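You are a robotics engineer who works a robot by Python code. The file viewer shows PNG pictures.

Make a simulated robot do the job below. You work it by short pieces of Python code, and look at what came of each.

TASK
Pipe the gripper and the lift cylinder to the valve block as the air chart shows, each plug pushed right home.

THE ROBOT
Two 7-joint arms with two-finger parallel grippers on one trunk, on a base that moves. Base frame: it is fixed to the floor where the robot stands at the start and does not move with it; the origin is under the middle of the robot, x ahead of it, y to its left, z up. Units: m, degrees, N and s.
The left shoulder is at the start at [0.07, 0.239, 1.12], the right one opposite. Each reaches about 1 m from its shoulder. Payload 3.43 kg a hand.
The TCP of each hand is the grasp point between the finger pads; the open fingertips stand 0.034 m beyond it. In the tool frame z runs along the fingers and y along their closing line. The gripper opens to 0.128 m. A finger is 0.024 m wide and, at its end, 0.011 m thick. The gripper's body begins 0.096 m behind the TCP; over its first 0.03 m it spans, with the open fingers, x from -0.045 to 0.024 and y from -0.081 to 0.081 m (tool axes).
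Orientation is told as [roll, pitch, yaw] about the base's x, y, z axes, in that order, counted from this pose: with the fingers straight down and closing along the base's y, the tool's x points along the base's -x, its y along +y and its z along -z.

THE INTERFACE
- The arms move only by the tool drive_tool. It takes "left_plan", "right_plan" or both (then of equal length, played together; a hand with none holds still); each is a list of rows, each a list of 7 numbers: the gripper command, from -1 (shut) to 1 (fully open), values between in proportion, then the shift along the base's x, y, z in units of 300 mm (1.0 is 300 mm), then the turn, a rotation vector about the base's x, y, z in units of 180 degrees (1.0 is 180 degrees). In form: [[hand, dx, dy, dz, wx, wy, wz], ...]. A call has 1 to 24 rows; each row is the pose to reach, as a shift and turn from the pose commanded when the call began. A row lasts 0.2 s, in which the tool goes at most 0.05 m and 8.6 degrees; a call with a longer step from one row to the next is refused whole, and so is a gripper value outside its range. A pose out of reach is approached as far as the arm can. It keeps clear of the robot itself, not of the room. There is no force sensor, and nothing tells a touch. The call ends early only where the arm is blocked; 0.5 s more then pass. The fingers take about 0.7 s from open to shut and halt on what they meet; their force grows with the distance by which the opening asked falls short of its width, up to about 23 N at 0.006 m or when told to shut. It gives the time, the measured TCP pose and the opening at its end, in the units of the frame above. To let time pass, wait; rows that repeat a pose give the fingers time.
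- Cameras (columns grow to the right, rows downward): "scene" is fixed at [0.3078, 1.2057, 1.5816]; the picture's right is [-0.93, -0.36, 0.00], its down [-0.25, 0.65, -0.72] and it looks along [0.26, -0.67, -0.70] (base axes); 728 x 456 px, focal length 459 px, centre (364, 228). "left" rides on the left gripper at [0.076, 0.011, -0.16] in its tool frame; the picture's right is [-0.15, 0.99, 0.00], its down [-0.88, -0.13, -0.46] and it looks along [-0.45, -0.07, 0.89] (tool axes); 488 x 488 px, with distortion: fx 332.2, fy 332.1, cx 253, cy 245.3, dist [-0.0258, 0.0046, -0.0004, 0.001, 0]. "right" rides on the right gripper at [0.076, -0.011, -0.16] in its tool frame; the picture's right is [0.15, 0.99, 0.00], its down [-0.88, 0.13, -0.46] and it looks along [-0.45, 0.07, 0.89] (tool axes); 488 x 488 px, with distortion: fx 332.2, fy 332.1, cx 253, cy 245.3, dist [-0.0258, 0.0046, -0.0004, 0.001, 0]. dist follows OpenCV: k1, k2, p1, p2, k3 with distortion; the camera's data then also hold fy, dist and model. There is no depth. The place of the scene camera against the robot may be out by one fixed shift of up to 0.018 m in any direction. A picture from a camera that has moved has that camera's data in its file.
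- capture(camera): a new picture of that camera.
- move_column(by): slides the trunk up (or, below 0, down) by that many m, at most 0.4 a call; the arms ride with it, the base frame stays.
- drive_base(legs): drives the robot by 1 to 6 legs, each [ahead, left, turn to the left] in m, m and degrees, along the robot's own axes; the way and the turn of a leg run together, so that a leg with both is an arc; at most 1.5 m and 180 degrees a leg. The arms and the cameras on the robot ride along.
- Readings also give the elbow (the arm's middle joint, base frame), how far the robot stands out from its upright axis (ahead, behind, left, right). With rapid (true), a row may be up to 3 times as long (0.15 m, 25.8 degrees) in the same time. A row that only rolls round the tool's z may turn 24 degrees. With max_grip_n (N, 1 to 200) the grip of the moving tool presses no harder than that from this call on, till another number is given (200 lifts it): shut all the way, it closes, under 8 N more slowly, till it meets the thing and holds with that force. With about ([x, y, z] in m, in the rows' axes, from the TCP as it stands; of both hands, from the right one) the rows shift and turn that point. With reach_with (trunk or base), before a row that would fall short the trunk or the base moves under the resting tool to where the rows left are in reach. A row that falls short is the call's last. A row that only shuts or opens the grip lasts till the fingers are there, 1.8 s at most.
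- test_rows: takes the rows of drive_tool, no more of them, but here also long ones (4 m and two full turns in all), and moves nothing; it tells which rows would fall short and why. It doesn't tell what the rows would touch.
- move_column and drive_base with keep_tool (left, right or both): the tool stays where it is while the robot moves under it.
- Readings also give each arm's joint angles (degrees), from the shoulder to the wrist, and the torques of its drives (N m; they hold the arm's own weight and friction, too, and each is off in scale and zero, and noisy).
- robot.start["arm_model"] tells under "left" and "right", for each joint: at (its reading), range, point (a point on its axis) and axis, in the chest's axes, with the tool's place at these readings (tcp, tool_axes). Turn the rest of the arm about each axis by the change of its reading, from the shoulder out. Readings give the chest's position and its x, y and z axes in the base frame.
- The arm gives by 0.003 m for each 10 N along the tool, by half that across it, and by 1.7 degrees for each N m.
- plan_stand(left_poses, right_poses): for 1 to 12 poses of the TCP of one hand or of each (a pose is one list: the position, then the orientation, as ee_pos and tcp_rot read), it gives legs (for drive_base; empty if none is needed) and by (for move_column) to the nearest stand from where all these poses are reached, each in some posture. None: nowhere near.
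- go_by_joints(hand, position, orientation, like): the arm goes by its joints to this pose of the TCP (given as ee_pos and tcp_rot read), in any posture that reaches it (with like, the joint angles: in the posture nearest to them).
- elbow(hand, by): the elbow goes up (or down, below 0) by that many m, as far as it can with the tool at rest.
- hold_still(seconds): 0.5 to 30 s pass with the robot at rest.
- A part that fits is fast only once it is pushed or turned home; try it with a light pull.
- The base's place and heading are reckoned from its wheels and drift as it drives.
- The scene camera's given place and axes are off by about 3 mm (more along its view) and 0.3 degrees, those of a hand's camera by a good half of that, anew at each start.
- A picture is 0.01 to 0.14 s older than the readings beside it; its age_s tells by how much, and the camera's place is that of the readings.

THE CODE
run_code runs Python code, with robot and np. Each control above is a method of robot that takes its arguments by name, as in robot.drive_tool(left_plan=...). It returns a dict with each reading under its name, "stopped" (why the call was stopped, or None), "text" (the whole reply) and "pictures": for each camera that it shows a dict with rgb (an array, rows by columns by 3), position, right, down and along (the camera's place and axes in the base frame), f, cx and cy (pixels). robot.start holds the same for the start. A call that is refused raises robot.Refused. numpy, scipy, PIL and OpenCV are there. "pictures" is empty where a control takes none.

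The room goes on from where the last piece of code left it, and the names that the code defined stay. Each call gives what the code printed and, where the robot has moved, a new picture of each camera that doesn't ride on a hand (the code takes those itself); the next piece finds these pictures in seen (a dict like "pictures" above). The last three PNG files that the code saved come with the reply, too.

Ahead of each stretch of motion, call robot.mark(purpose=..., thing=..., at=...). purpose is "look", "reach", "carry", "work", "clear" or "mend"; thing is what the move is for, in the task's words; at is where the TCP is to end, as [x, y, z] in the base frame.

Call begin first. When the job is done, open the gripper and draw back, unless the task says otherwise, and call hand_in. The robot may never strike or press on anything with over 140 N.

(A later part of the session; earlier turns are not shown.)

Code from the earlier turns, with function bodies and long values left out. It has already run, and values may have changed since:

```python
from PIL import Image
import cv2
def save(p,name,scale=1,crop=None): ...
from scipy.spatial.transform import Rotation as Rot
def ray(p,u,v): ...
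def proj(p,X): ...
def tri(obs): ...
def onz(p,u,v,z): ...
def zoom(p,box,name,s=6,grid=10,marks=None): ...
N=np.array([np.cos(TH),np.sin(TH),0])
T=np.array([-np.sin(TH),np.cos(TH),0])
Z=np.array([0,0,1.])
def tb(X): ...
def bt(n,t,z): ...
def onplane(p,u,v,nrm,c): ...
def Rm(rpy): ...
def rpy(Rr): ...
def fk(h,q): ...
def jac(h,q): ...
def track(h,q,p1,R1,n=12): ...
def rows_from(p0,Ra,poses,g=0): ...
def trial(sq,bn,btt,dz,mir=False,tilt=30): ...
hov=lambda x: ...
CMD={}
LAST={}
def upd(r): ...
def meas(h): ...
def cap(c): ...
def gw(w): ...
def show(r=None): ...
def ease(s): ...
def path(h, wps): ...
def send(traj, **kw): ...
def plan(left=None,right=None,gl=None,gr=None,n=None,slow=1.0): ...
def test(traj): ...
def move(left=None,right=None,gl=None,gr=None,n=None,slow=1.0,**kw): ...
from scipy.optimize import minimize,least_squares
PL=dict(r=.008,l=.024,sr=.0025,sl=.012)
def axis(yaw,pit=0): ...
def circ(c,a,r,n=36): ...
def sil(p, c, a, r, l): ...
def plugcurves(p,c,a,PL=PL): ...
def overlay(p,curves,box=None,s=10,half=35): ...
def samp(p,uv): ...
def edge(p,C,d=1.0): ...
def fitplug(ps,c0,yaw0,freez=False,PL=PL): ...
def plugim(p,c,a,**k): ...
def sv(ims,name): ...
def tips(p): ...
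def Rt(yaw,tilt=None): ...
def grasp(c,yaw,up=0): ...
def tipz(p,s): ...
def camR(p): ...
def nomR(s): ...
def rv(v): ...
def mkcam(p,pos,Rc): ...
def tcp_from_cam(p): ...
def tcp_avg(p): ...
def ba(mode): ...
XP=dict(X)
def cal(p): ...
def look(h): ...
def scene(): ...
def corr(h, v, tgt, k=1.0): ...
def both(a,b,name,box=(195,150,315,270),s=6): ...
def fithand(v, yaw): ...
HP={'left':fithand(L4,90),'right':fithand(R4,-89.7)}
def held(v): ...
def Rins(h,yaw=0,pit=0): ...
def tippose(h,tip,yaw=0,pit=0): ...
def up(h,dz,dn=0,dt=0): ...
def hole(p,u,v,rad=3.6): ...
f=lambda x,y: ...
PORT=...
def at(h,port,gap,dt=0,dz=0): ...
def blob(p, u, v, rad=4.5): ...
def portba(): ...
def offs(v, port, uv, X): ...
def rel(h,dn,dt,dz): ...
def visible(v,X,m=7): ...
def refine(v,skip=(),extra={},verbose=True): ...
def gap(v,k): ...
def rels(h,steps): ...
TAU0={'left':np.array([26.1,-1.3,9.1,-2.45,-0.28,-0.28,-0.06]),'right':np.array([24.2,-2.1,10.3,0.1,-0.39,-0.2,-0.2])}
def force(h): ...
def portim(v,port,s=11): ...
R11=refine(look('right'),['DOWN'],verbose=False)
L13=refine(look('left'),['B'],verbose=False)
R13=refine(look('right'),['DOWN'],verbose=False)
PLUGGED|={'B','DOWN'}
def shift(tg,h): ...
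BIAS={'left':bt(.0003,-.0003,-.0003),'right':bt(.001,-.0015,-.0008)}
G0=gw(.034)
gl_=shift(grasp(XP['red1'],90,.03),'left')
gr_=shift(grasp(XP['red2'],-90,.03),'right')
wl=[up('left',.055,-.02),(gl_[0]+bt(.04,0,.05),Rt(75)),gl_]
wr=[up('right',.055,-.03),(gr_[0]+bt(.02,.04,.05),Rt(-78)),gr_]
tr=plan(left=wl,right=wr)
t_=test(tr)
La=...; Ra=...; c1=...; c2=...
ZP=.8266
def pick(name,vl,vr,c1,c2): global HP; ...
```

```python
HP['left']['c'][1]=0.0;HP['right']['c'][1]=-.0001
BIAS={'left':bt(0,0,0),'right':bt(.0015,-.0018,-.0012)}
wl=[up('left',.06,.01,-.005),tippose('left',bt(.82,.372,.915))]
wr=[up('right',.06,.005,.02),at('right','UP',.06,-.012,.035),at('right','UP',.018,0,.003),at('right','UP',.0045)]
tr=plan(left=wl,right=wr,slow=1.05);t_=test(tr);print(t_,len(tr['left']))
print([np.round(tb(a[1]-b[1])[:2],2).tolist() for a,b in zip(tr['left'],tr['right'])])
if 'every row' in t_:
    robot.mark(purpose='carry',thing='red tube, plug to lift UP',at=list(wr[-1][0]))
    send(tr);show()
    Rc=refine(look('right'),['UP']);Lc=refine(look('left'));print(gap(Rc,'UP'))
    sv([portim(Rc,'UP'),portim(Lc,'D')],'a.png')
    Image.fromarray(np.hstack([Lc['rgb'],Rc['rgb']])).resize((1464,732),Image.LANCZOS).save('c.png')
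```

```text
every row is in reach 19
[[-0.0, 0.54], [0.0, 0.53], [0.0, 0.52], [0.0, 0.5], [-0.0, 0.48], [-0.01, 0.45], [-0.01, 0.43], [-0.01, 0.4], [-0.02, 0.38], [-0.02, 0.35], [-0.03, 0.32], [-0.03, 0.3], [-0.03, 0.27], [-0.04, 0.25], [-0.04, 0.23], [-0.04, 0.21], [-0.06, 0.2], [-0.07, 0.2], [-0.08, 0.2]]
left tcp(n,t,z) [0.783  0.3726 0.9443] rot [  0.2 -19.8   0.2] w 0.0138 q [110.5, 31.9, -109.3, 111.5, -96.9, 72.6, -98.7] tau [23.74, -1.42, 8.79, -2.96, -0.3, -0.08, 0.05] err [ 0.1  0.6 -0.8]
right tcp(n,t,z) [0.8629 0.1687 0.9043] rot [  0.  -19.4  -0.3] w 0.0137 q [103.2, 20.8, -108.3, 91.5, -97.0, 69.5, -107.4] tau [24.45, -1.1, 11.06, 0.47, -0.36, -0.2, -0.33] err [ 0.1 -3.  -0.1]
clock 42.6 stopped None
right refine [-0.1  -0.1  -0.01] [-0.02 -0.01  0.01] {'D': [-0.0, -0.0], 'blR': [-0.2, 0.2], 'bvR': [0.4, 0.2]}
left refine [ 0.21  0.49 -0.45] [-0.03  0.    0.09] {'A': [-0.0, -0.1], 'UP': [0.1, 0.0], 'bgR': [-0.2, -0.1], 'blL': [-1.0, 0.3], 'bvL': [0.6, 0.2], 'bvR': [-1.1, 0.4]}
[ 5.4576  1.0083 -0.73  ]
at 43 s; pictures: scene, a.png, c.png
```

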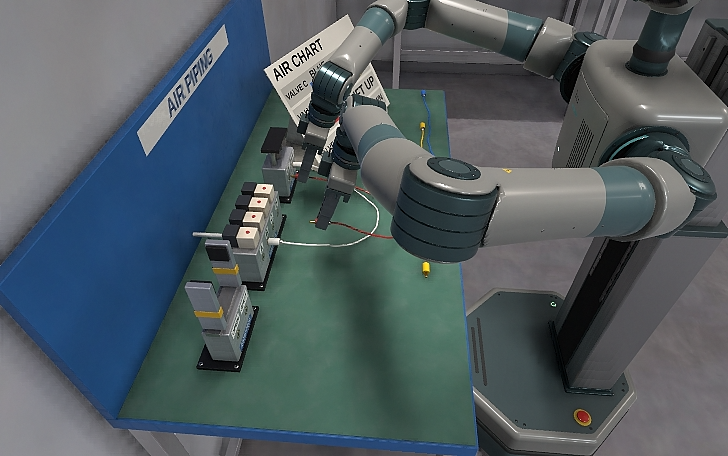

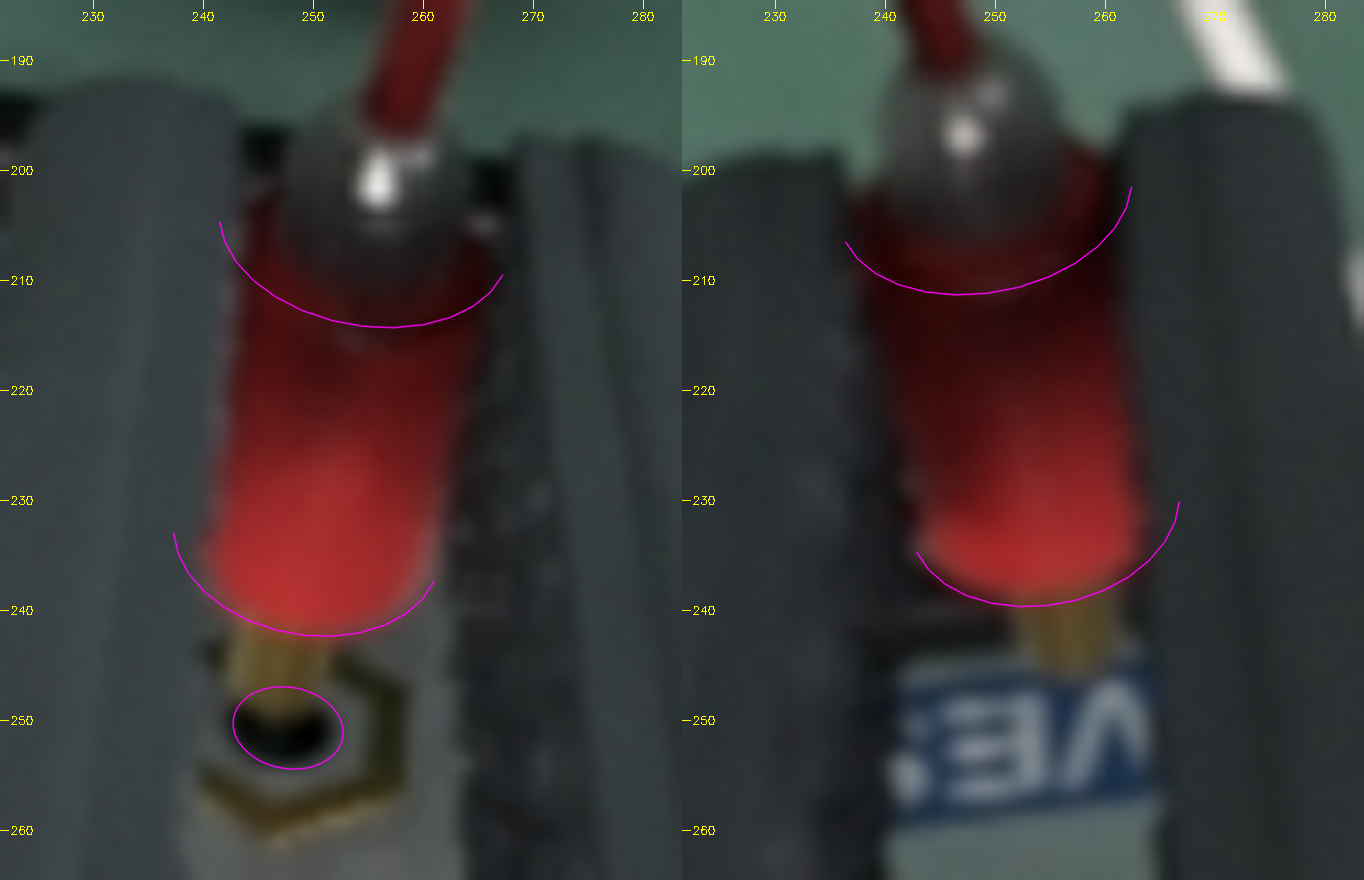

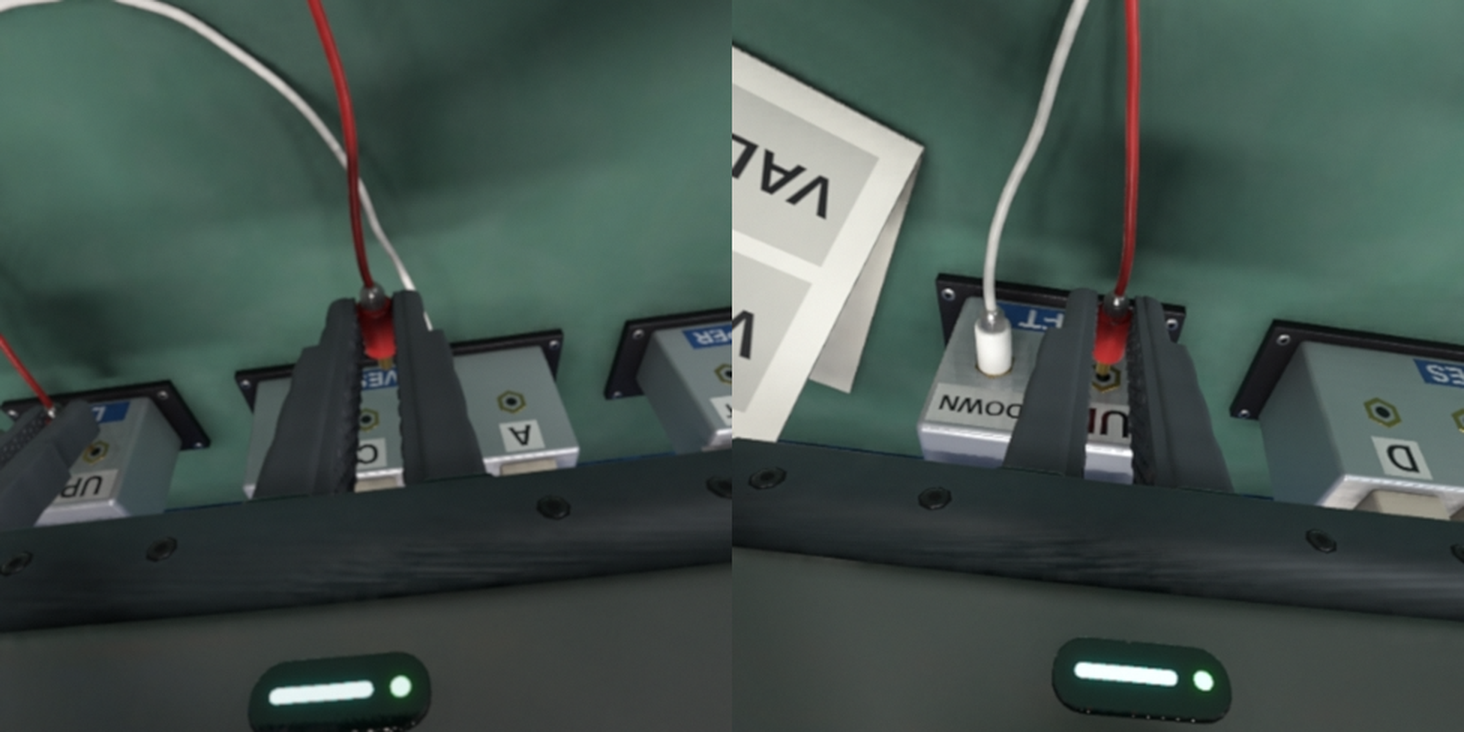

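```python
STAT={'left':np.array([0,.1,-.5]),'right':np.array([2,-1.5,-1.2])}
def enter_steps(h,v,k,depth=3.0,hedge=.7):
    g=gap(v,k);err=tb(v['tcp']-CMD[h][0])*1000;d=g-hedge*(STAT[h]-err);d[0]+=depth
    print(h,'gap',np.round(g,2),'err',np.round(err,2),'cmd',np.round(d,2))
    return [(d[0]*s,d[1],d[2]) for s in(.2,.4,.7,1)]
TAU0['right']=np.array(LAST['right_joint torques'])
robot.mark(purpose='work',thing='red tube plug into lift UP',at=list(rel('right',18,0,0)[0]))
send({'right':rels('right',enter_steps('right',Rc,'UP'))});show()
print(force('right'))
Rd=refine(look('right'),['UP']);print(gap(Rd,'UP'),tb(Rd['tcp']-CMD['right'][0])*1000)
sv([portim(Rd,'UP')],'a.png')
```

```text
right gap [ 5.46  1.01 -0.73] err [ 0.61 -2.6  -0.38] cmd [ 7.48  0.24 -0.16]
left tcp(n,t,z) [0.7827 0.3724 0.9446] rot [  0.2 -19.8   0.2] w 0.0138 q [110.5, 31.9, -109.3, 111.5, -96.9, 72.6, -98.7] tau [23.98, -1.74, 9.09, -2.74, -0.2, -0.11, 0.01] err [-0.2  0.4 -0.5]
right tcp(n,t,z) [0.8696 0.1704 0.9043] rot [ -0.  -19.3  -0.3] w 0.0137 q [102.9, 20.1, -108.1, 89.6, -96.5, 69.6, -108.6] tau [24.91, -2.21, 12.08, -0.29, -0.69, -0.44, -0.31] err [-0.7 -1.5  0. ]
clock 43.6 stopped None
[1.3 0.8 0.9]
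right refine [ 0.39 -0.47 -0.07] [-0.01 -0.   -0.02] {'D': [-0.1, -0.0], 'blR': [-0.1, 0.0], 'bvR': [0.6, 0.2]}
[-1.3343  0.1975 -0.3425] [-0.0447 -1.9825 -0.5618]
at 44 s; pictures: scene, a.png
```

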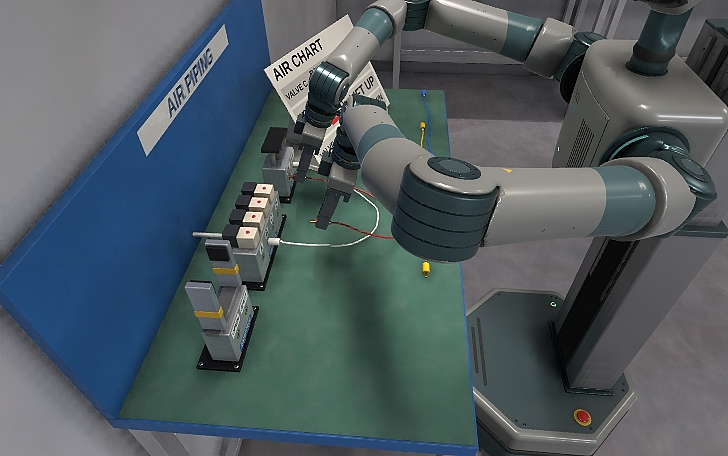

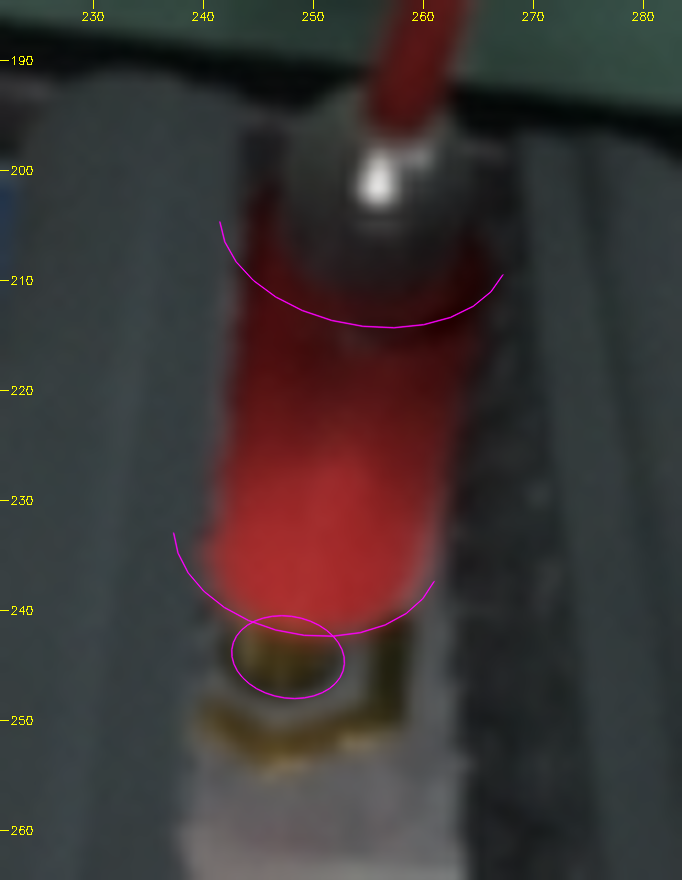

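```python
def press_steps(h,v,k,over=9.0):
    g=gap(v,k);err=tb(v['tcp']-CMD[h][0])*1000;d=g[0]+12+over+(err[0]-STAT[h][0]*.5)
    print(h,'press',round(d,1))
    return [(d*s,0,0) for s in(.15,.35,.55,.75,.9,1)]
send({'right':rels('right',press_steps('right',Rd,'UP'))});show()
print(force('right'))
Re=refine(look('right'),['UP']);print(gap(Re,'UP'),tb(Re['tcp']-CMD['right'][0])*1000)
Le=refine(look('left'),['UP'])
c,a=held(Re);b,s_=plugcurves(Le,c,a)
sv([portim(Re,'UP'),overlay(Le,b+[circ(PORT['UP'],N,.0035)],(20,250,100,330),11)],'a.png')
```

```text
right press 18.6
left tcp(n,t,z) [0.7806 0.3718 0.9443] rot [  0.2 -19.8   0.2] w 0.0138 q [110.3, 31.8, -109.3, 111.1, -96.9, 72.5, -98.9] tau [24.62, -1.99, 8.55, -1.93, -0.21, 0.06, -0.04] err [-2.3 -0.2 -0.8]
right tcp(n,t,z) [0.8817 0.1694 0.904 ] rot [ -0.3 -17.9  -0.3] w 0.014 q [102.0, 18.8, -107.6, 84.9, -94.3, 70.3, -112.6] tau [28.19, -0.39, 12.73, -4.01, -4.37, -2.25, -0.26] err [-7.3 -2.6 -0.3]
clock 45.3 stopped None
[17.6  1.9 -0. ]
right refine [ 0.08  0.34 -0.38] [-0.01 -0.   -0.  ] {'D': [-0.0, -0.1], 'blL': [0.4, 0.3], 'blR': [-0.1, -0.1], 'bvR': [0.6, 0.5]}
[-12.1361   0.5527   0.6412] [-7.1364 -2.1983 -0.6055]
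left refine [-0.36 -0.27  0.83] [-0.06 -0.04  0.01] {'A': [0.0, -0.1], 'bgR': [-0.1, 0.0], 'blL': [-0.4, 0.7], 'bvL': [0.5, 0.2], 'bvR': [-0.8, 0.4]}
at 45 s; pictures: scene, a.png
```

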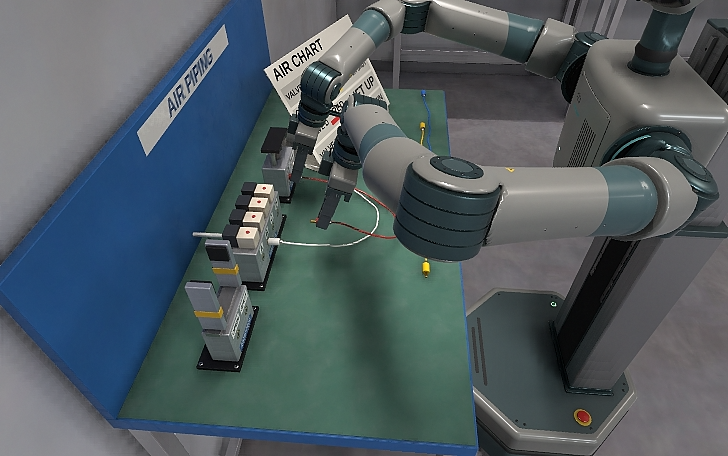

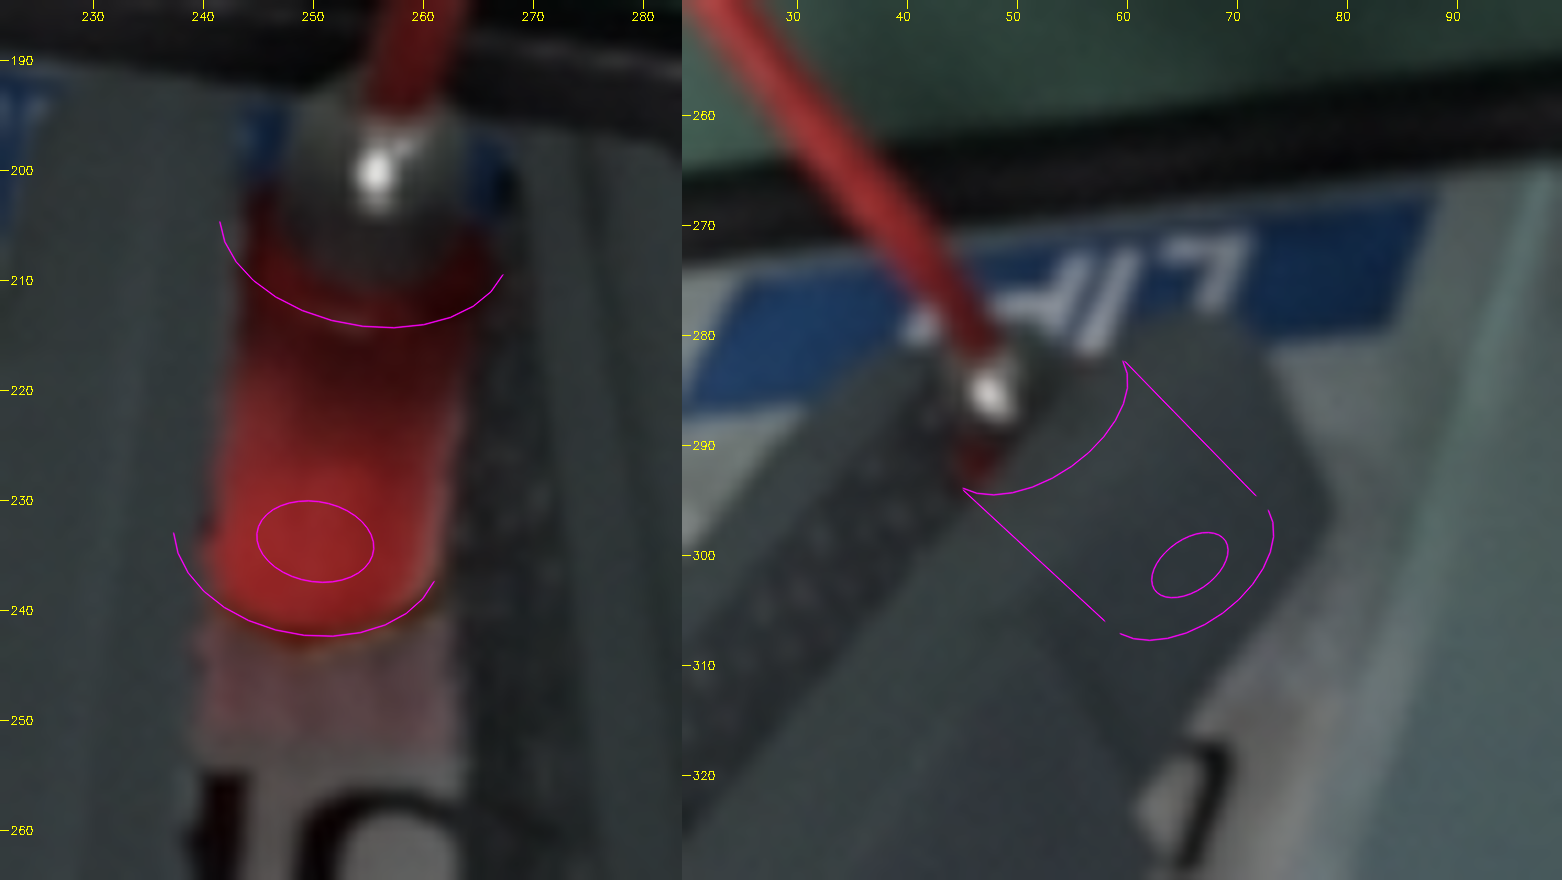

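```python
send({'right':rels('right',[(2,0,0)])})
Rf=refine(look('right'),['UP'],verbose=False);e0=tb(Rf['tcp']-CMD['right'][0])*1000;print(force('right'),gap(Rf,'UP'),e0)
d=e0[0]-5.5
robot.mark(purpose='work',thing='light pull on the red plug in lift UP',at=list(meas('right')[0]))
send({'right':rels('right',[(d*.4,0,0),(d*.8,0,0),(d,0,0)])});show()
Rg=refine(look('right'),['UP'],verbose=False);print(force('right'),gap(Rg,'UP'),tb(Rg['tcp']-CMD['right'][0])*1000)
sv([portim(Rf,'UP'),portim(Rg,'UP')],'a.png')
```

```text
[19.5  1.8 -0.1] [-13.6333   0.224    1.3582] [-7.4472 -1.7325 -1.0842]
left tcp(n,t,z) [0.783  0.373  0.9442] rot [  0.3 -19.8   0.2] w 0.0138 q [110.5, 31.9, -109.3, 111.5, -96.9, 72.6, -98.7] tau [24.73, -1.83, 9.17, -2.35, -0.29, -0.07, 0.02] err [ 0.1  1.  -0.9]
right tcp(n,t,z) [0.8818 0.1704 0.9014] rot [ -0.4 -19.3  -0.4] w 0.0139 q [102.3, 19.4, -107.9, 87.0, -96.2, 69.7, -110.3] tau [24.73, -2.74, 11.01, 1.54, 0.38, -0.44, -0.32] err [ 3.8 -1.6 -2.9]
clock 46.7 stopped None
[-2.5  1.6  0.2] [-13.6917   0.2692   1.2447] [ 4.6641 -1.7701 -2.1204]
at 47 s; pictures: scene, a.png
```

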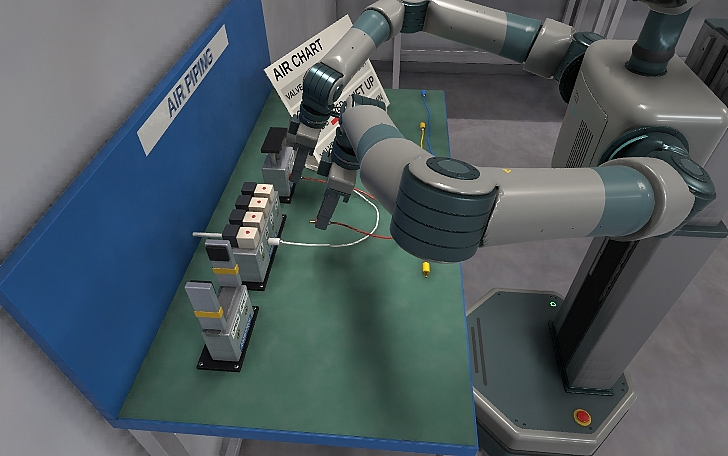

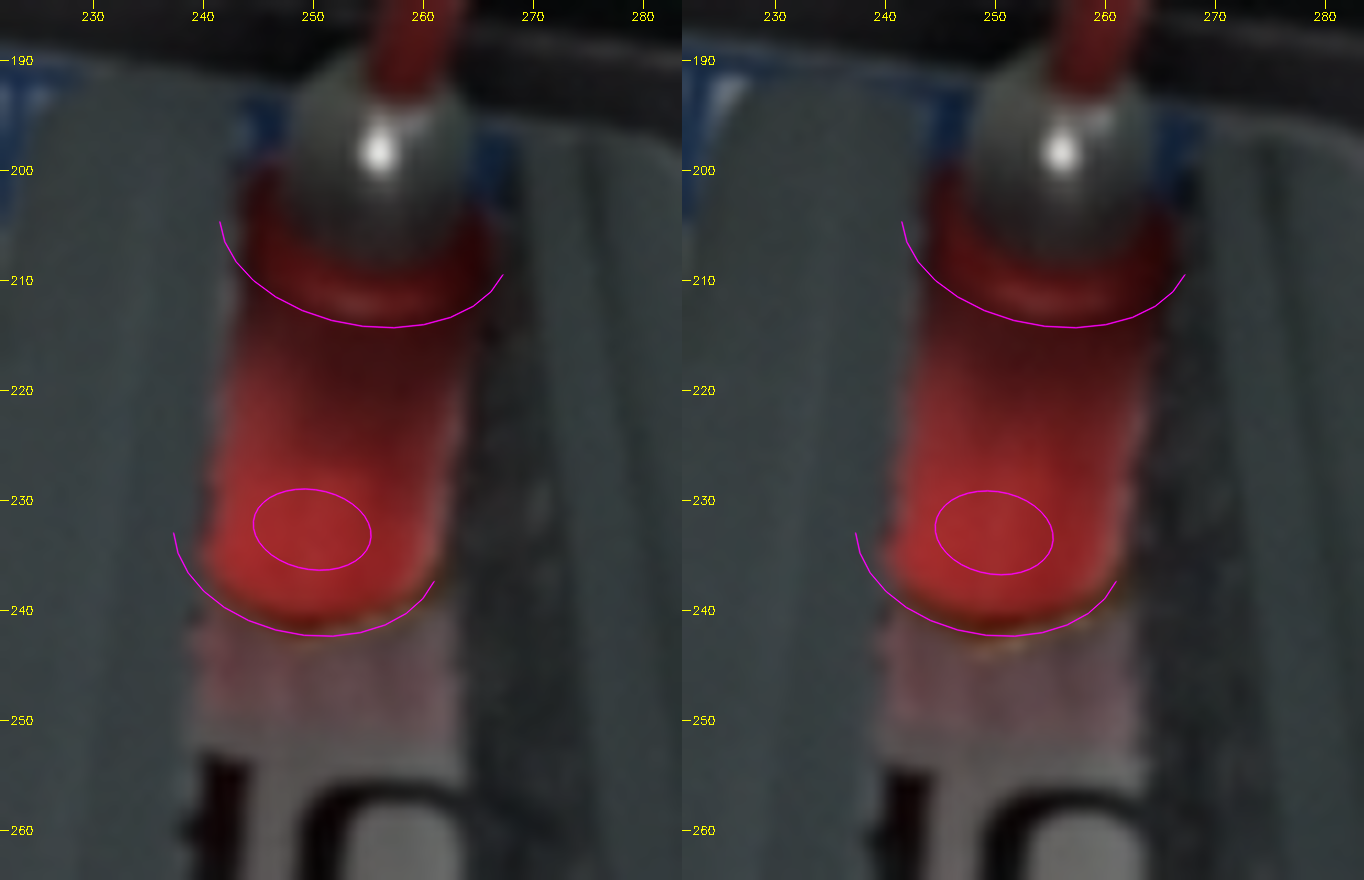

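```python
send({'right':rels('right',[(-2.5,0,1.2)])});show()
Rh=refine(look('right'),['UP'],verbose=False);print(force('right'),gap(Rh,'UP'),tb(Rh['tcp']-CMD['right'][0])*1000)
sv([portim(R13,'DOWN'),portim(Rh,'UP')],'a.png')
```

```text
left tcp(n,t,z) [0.7834 0.3733 0.9437] rot [  0.3 -19.8   0.2] w 0.0138 q [110.5, 31.9, -109.3, 111.6, -96.9, 72.6, -98.6] tau [24.74, -1.04, 8.94, -2.37, -0.18, -0.01, 0.01] err [ 0.5  1.3 -1.4]
right tcp(n,t,z) [0.8819 0.1691 0.9027] rot [ -0.1 -19.6  -0.4] w 0.0139 q [102.5, 19.7, -107.9, 87.9, -96.8, 69.5, -109.7] tau [25.12, -2.57, 11.92, 3.67, 1.41, 0.37, -0.3] err [ 6.4 -2.8 -2.8]
clock 47.2 stopped None
[-9.4  0.2  3.8] [-13.2479   0.5226   1.0521] [ 6.5486 -2.1778 -3.3539]
at 47 s; pictures: scene, a.png
```

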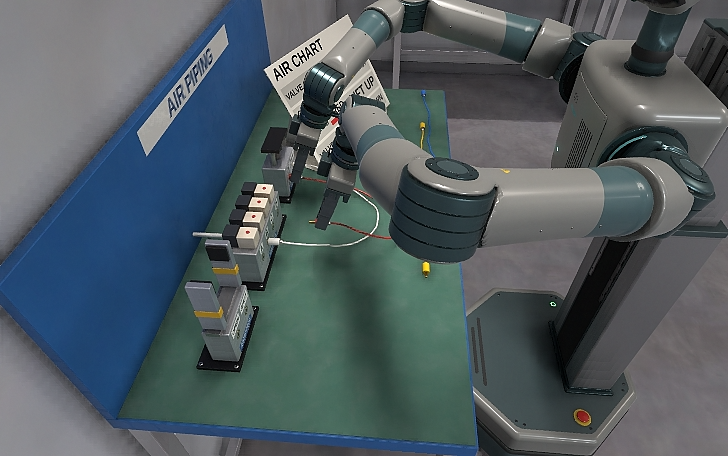

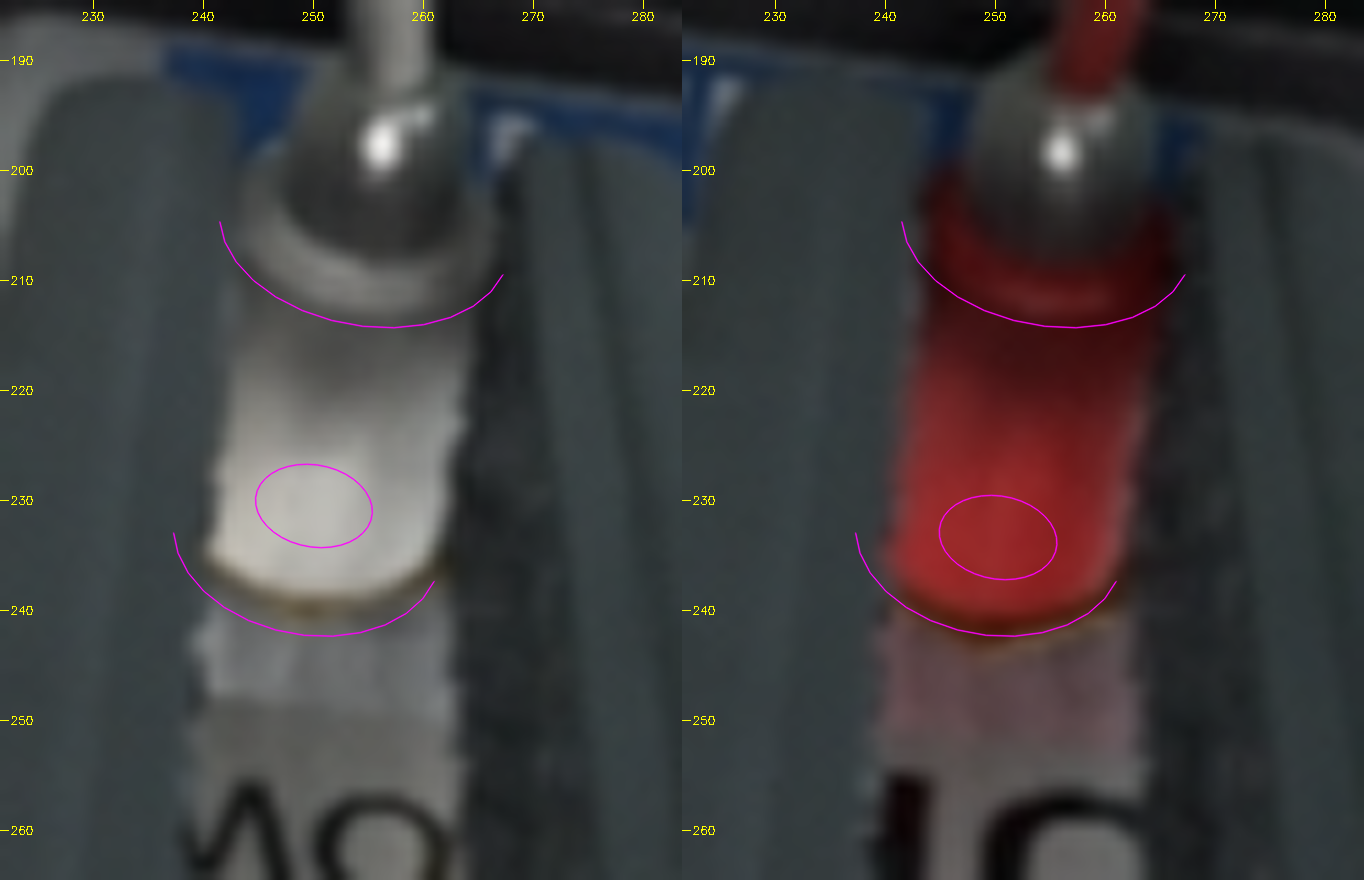

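```python
robot.mark(purpose='clear',thing='red plug in lift UP',at=list(up('right',.06,-.025)[0]))
send({'right':[(G0,*CMD['right'])]});show()
Ri=refine(look('right'),['UP'])
def seated(v,k,s=11,half=32):
    c=PORT[k]-N*PL['l']/2;b,_=plugcurves(v,c,N);return overlay(v,b,s=s,half=half)
def fitseat(v,k):
    # gap of the body to the face (mm) and droop (deg), stem taken to pivot 6 mm inside the hole
    def mk(x):
        a=axis(x[2],x[1]);piv=PORT[k]+N*.006;return piv-a*(.006+x[0]*1e-3+PL['l']/2),a
    def cost(x):
        b,_=plugcurves(v,*mk(x));return -sum(edge(v,C,1).mean() for C in b)
    best=min((minimize(cost,x0,method='Nelder-Mead',options=dict(initial_simplex=np.vstack([x0,x0+np.diag([.7,1.5,1])]))) for x0 in(np.array([0,0,0.]),np.array([1,2,0.]),np.array([2,0,0.]))),key=lambda s:s.fun)
    return np.round(best.x,2),round(-best.fun)
print(fitseat(Rc,'DOWN'),fitseat(Ri,'UP'))
sv([seated(Rc,'DOWN'),seated(Ri,'UP')],'a.png')
sc=scene();Lf=refine(look('left'),['UP'])
sv([overlay(sc,plugcurves(sc,PORT['DOWN']-N*.012,N)[0]+plugcurves(sc,PORT['UP']-N*.012,N)[0],(280,150,320,190),17),cv2.resize(seated(Lf,'UP'),(680,680))],'b.png')
```

```text
left tcp(n,t,z) [0.7824 0.373  0.9439] rot [  0.2 -19.8   0.1] w 0.0138 q [110.5, 31.9, -109.3, 111.5, -96.9, 72.6, -98.6] tau [24.41, -1.78, 8.49, -2.0, -0.32, -0.05, 0.01] err [-0.5  1.  -1.2]
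right tcp(n,t,z) [0.877  0.1705 0.904 ] rot [ -0.2 -19.   -0.4] w 0.0337 q [102.6, 19.6, -107.8, 87.8, -96.0, 70.0, -110.0] tau [25.68, -1.0, 11.44, 0.85, -0.32, -0.01, -0.28] err [ 1.5 -1.4 -1.5]
clock 48.2 stopped None
right refine [ 0.64 -0.28  0.46] [ 0.01 -0.   -0.03] {'D': [-0.0, 0.0], 'blR': [-0.1, -0.1], 'bvR': [0.3, 0.2]}
(array([0.53, 1.27, 0.79]), 394) (array([ 1.41,  5.95, -1.12]), 150)
left refine [-0.22  0.15  0.35] [-0.07 -0.04  0.04] {'A': [0.1, -0.1], 'bgR': [-0.3, -0.0], 'blL': [-0.0, 0.8], 'bvL': [0.2, 0.2], 'bvR': [-0.8, 0.5]}
at 48 s; pictures: scene, a.png, b.png
```

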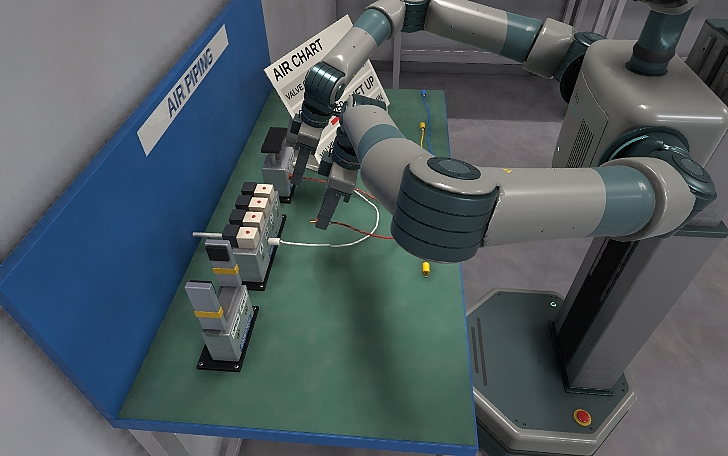

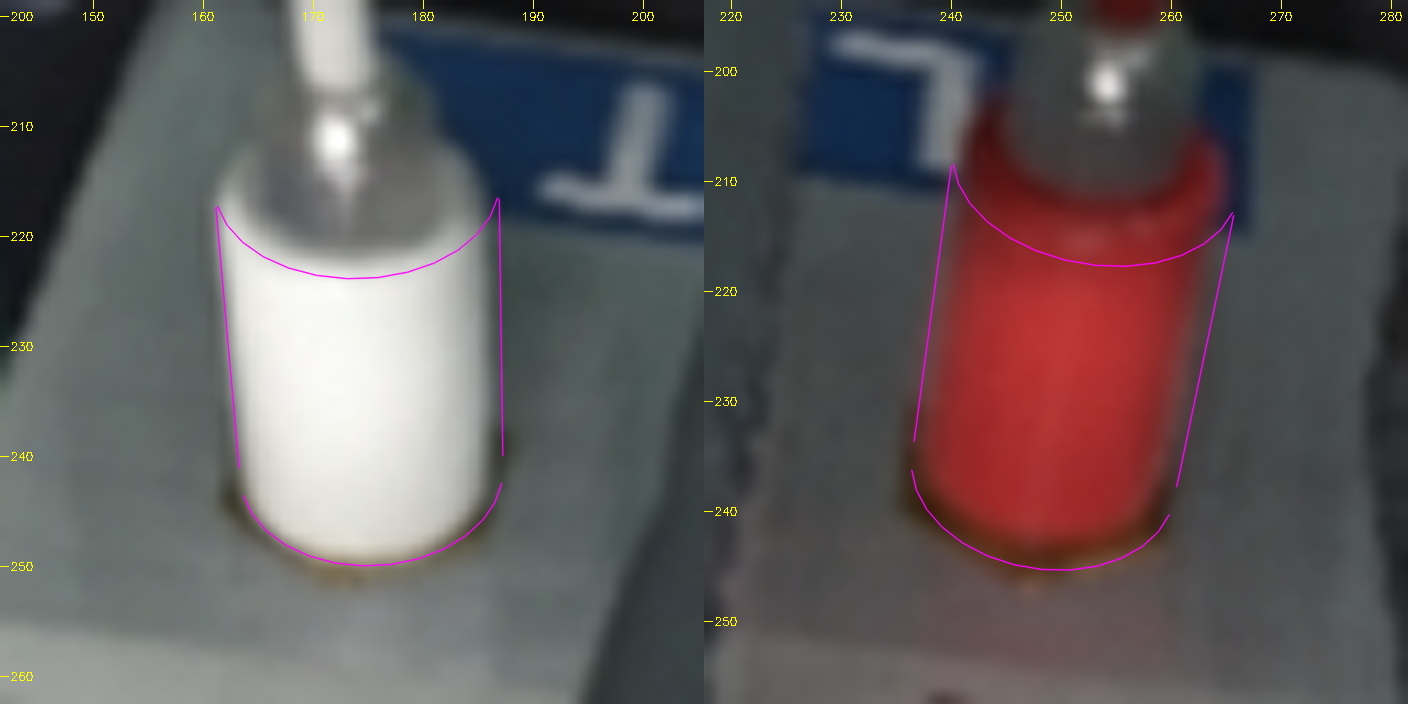

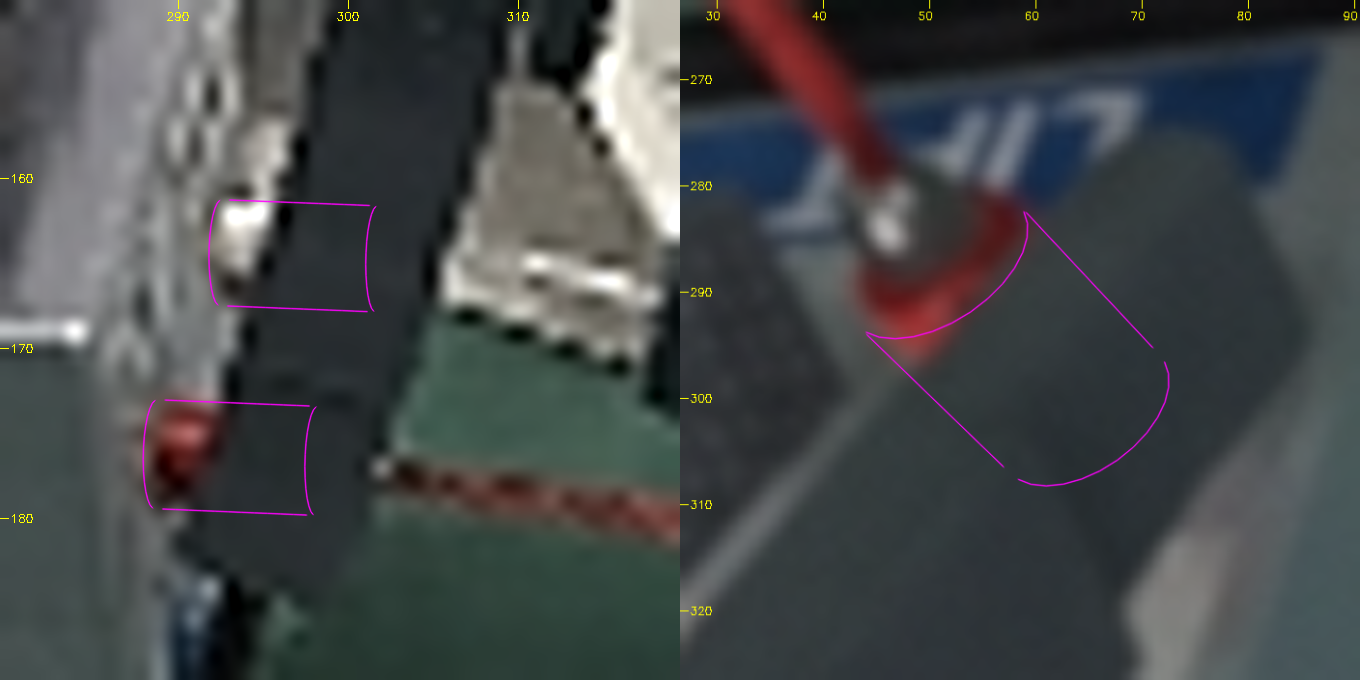

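```python
def plugpose(k,gapm,pit,yaw=-.2):
    a=axis(yaw,pit);return PORT[k]+N*.006-a*(.006+gapm*1e-3+.012),a
CT=np.array([-.0037,0,.0292])
def toolfor(k,gapm,pit,yaw=-.2):
    c,a=plugpose(k,gapm,pit,yaw);Rr=Rt(yaw,20+pit);return c-Rr@CT,Rr
err=Ri['tcp']-CMD['right'][0];print(tb(err)*1000,rpy(Ri['R'])-rpy(CMD['right'][1]))
dR=CMD['right'][1]@Ri['R'].T
p,Rr=toolfor('UP',.7,4);tg=(p-err,dR@Rr);print(tb(tg[0]-CMD['right'][0])*1000)
robot.mark(purpose='mend',thing='red plug in lift UP',at=list(p))
tr=plan(right=[tg],n=2);tr['right'].append((-1,*tg));send(tr);show()
Rj=refine(look('right'),['UP']);print(force('right'))
def inhand(v,k,g,pit):
    c,a=plugpose(k,g,pit);return v['R'].T@(c-v['tcp'])
print(inhand(Rj,'UP',.7,4),fitseat(Rj,'UP'))
sv([seated(Ri,'UP'),seated(Rj,'UP')],'a.png')
```

```text
[ 1.9399 -1.4243 -1.3381] [-0.2282  0.4588 -0.3748]
[ 2.392  -0.594  -6.1087]
left tcp(n,t,z) [0.7826 0.3728 0.944 ] rot [  0.2 -19.8   0.1] w 0.0138 q [110.3, 31.9, -109.4, 111.6, -97.1, 72.5, -98.6] tau [24.12, -2.14, 8.76, -2.86, -0.2, -0.16, -0.01] err [-0.3  0.8 -1.1]
right tcp(n,t,z) [0.8798 0.1693 0.8992] rot [  0.  -24.    0.1] w 0.014 q [102.8, 20.5, -109.9, 91.8, -102.4, 66.5, -104.9] tau [25.23, -1.16, 11.54, 0.63, -0.59, -0.3, -0.36] err [ 1.9 -2.  -0.1]
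clock 49.5 stopped None
right refine [-0.1   0.43 -0.03] [ 0.    0.   -0.01] {'D': [-0.0, -0.0], 'blL': [0.7, 0.4], 'blR': [-0.3, -0.2], 'bvR': [0.3, 0.3]}
[0.3 0.2 1.1]
[-0.0039  0.0003  0.0296] (array([ 0.22,  8.78, -0.43]), 129)
at 50 s; pictures: scene, a.png
```

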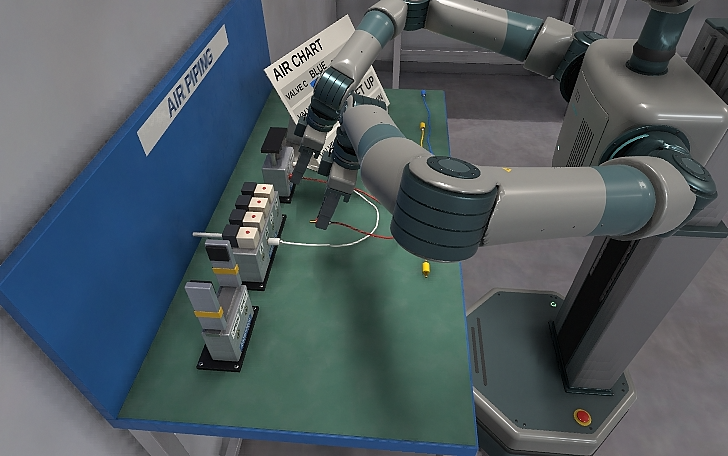

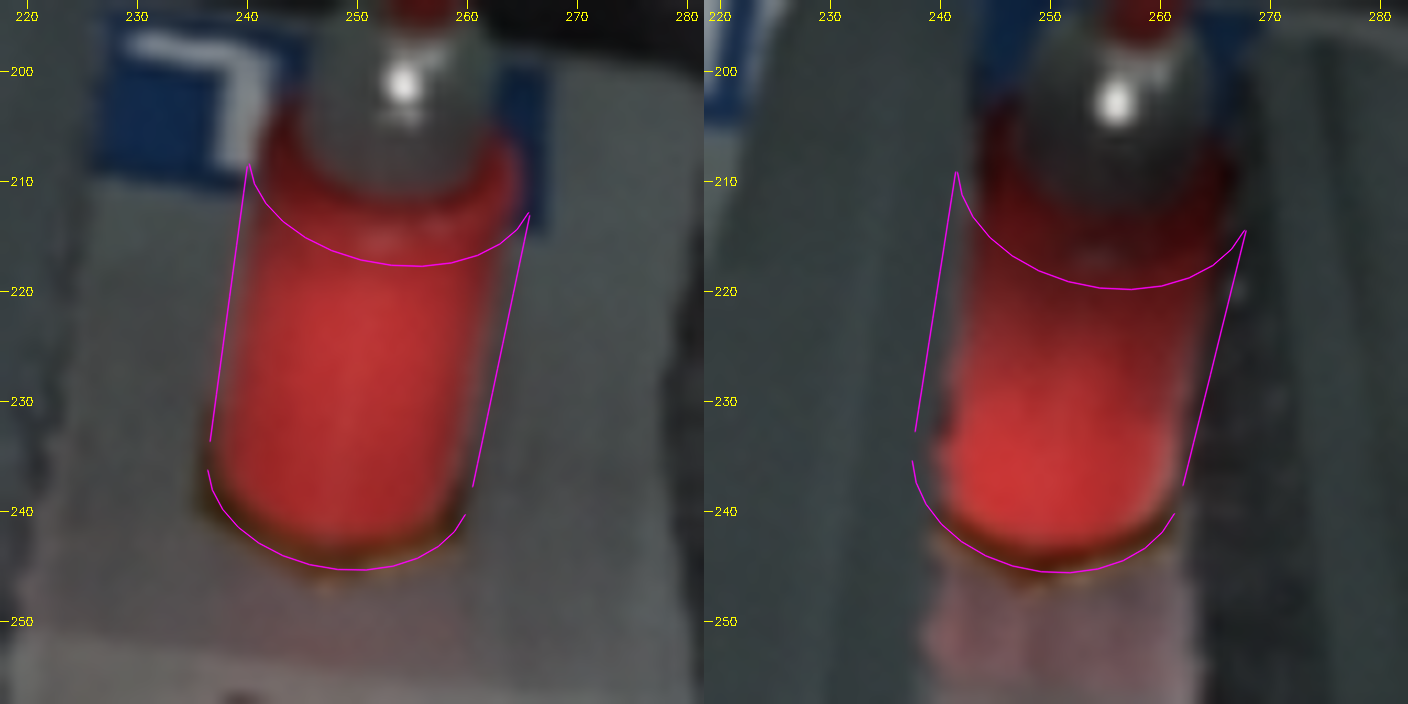

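```python
def rot_about(h,piv,deg):
    Q=Rot.from_rotvec(T*np.radians(deg)).as_matrix();p,Rr=CMD[h];return piv+Q@(p-piv),Q@Rr
TAU0['right']=np.array(LAST['right_joint torques'])
piv=PORT['UP']+N*.006-(Rj['tcp']-CMD['right'][0])
send({'right':[(-1,*rot_about('right',piv,2)),(-1,*rot_about('right',piv,4.2))]});show()
Rk=refine(look('right'),['UP']);print(force('right'),inhand(Rk,'UP',.3,0),fitseat(Rk,'UP'))
sv([seated(Rj,'UP'),seated(Rk,'UP')],'a.png')
```

```text
left tcp(n,t,z) [0.7825 0.3727 0.9441] rot [  0.2 -19.8   0.1] w 0.0138 q [110.3, 31.9, -109.4, 111.6, -97.1, 72.5, -98.6] tau [23.86, -1.88, 9.12, -2.52, -0.2, -0.1, -0.07] err [-0.4  0.7 -1. ]
right tcp(n,t,z) [0.8805 0.1689 0.9005] rot [  0.2 -20.   -0.1] w 0.0136 q [102.5, 19.8, -108.7, 87.9, -96.9, 68.2, -109.7] tau [25.35, -2.43, 11.33, 0.2, -0.57, -0.59, -0.3] err [ 0.7 -2.5 -1.3]
clock 50.3 stopped None
right refine [0.81 0.33 0.29] [ 0.02  0.   -0.03] {'D': [-0.1, -0.0], 'blL': [1.0, 0.2], 'blR': [-0.2, -0.1], 'bvR': [0.6, 0.3]}
[ 0.8  1.  -0.8] [-0.0043  0.0003  0.0297] (array([ 0.79,  3.93, -0.7 ]), 98)
at 50 s; pictures: scene, a.png
```

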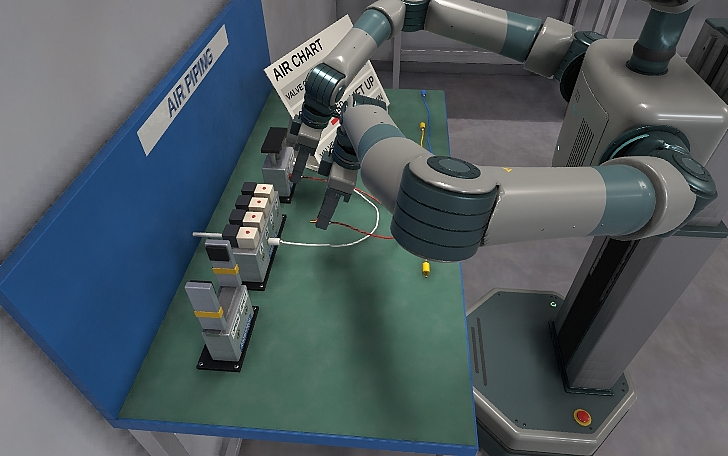

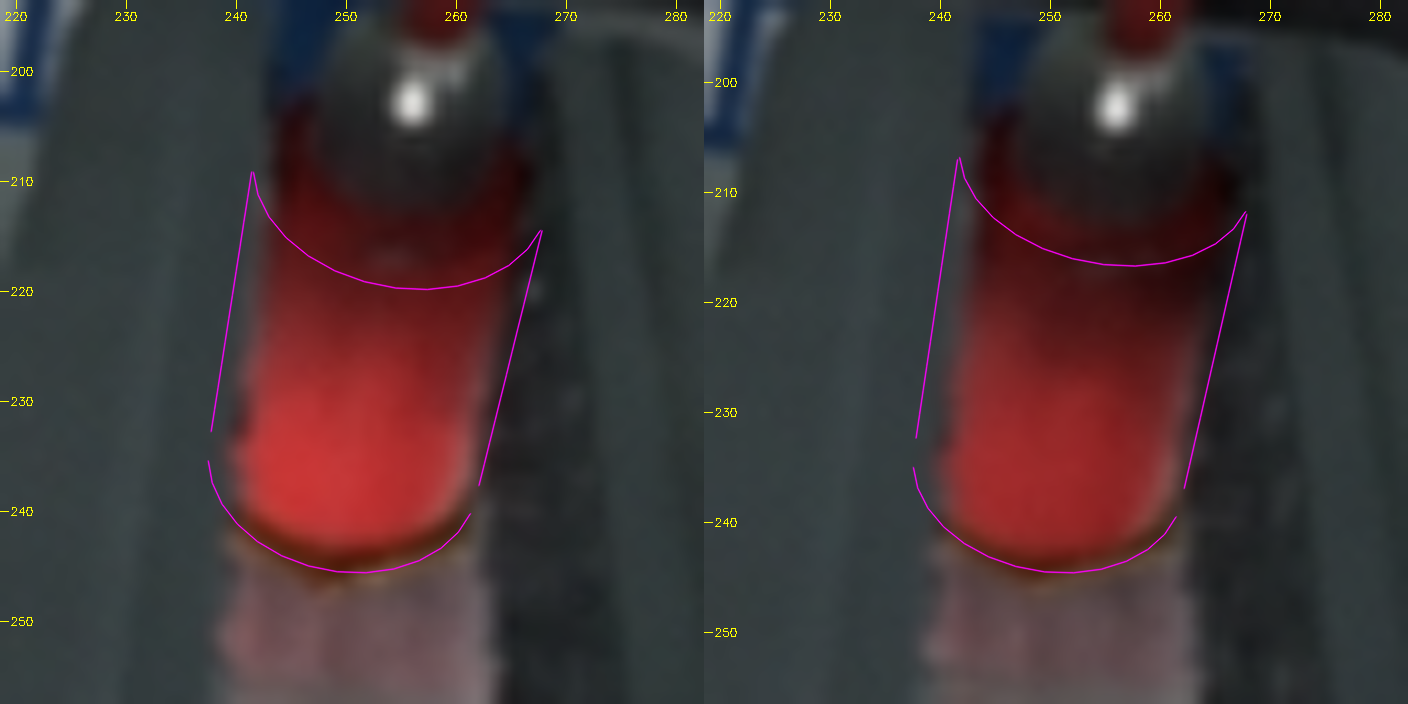

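```python
robot.mark(purpose='work',thing='red tube plug into lift UP',at=list(meas('right')[0]))
send({'right':rels('right',[(3,0,0),(6,0,0),(8.5,0,0),(9.5,0,0)])});show()
Rl=refine(look('right'),['UP']);print(force('right'),inhand(Rl,'UP',0,0),fitseat(Rl,'UP'),tb(Rl['tcp']-CMD['right'][0])*1000)
sv([seated(R11,'DOWN'),seated(Rl,'UP')],'a.png')
```

```text
left tcp(n,t,z) [0.7808 0.3722 0.9451] rot [  0.2 -19.9   0.1] w 0.0138 q [110.3, 31.8, -109.4, 111.4, -97.1, 72.5, -98.7] tau [23.68, -2.17, 8.45, -2.93, -0.23, -0.18, -0.1] err [-2.1  0.2  0. ]
right tcp(n,t,z) [0.882  0.1703 0.9015] rot [  0.  -19.1  -0.2] w 0.0136 q [102.1, 19.1, -108.5, 86.0, -95.6, 68.8, -111.5] tau [28.09, -0.73, 13.04, -3.66, -3.56, -1.89, -0.33] err [-7.3 -1.  -0.3]
clock 51.2 stopped None
right refine [ 0.47 -0.81 -0.09] [-0.03 -0.02 -0.01] {'D': [-0.1, -0.1], 'blL': [0.6, 0.4], 'blR': [-0.7, 0.0], 'bvR': [0.6, 0.4]}
[13.7  1.7 -0.1] [-0.0034  0.0001  0.0296] (array([-0.39,  3.34, -0.75]), 98) [-6.3695 -1.5797 -0.8146]
at 51 s; pictures: scene, a.png
```

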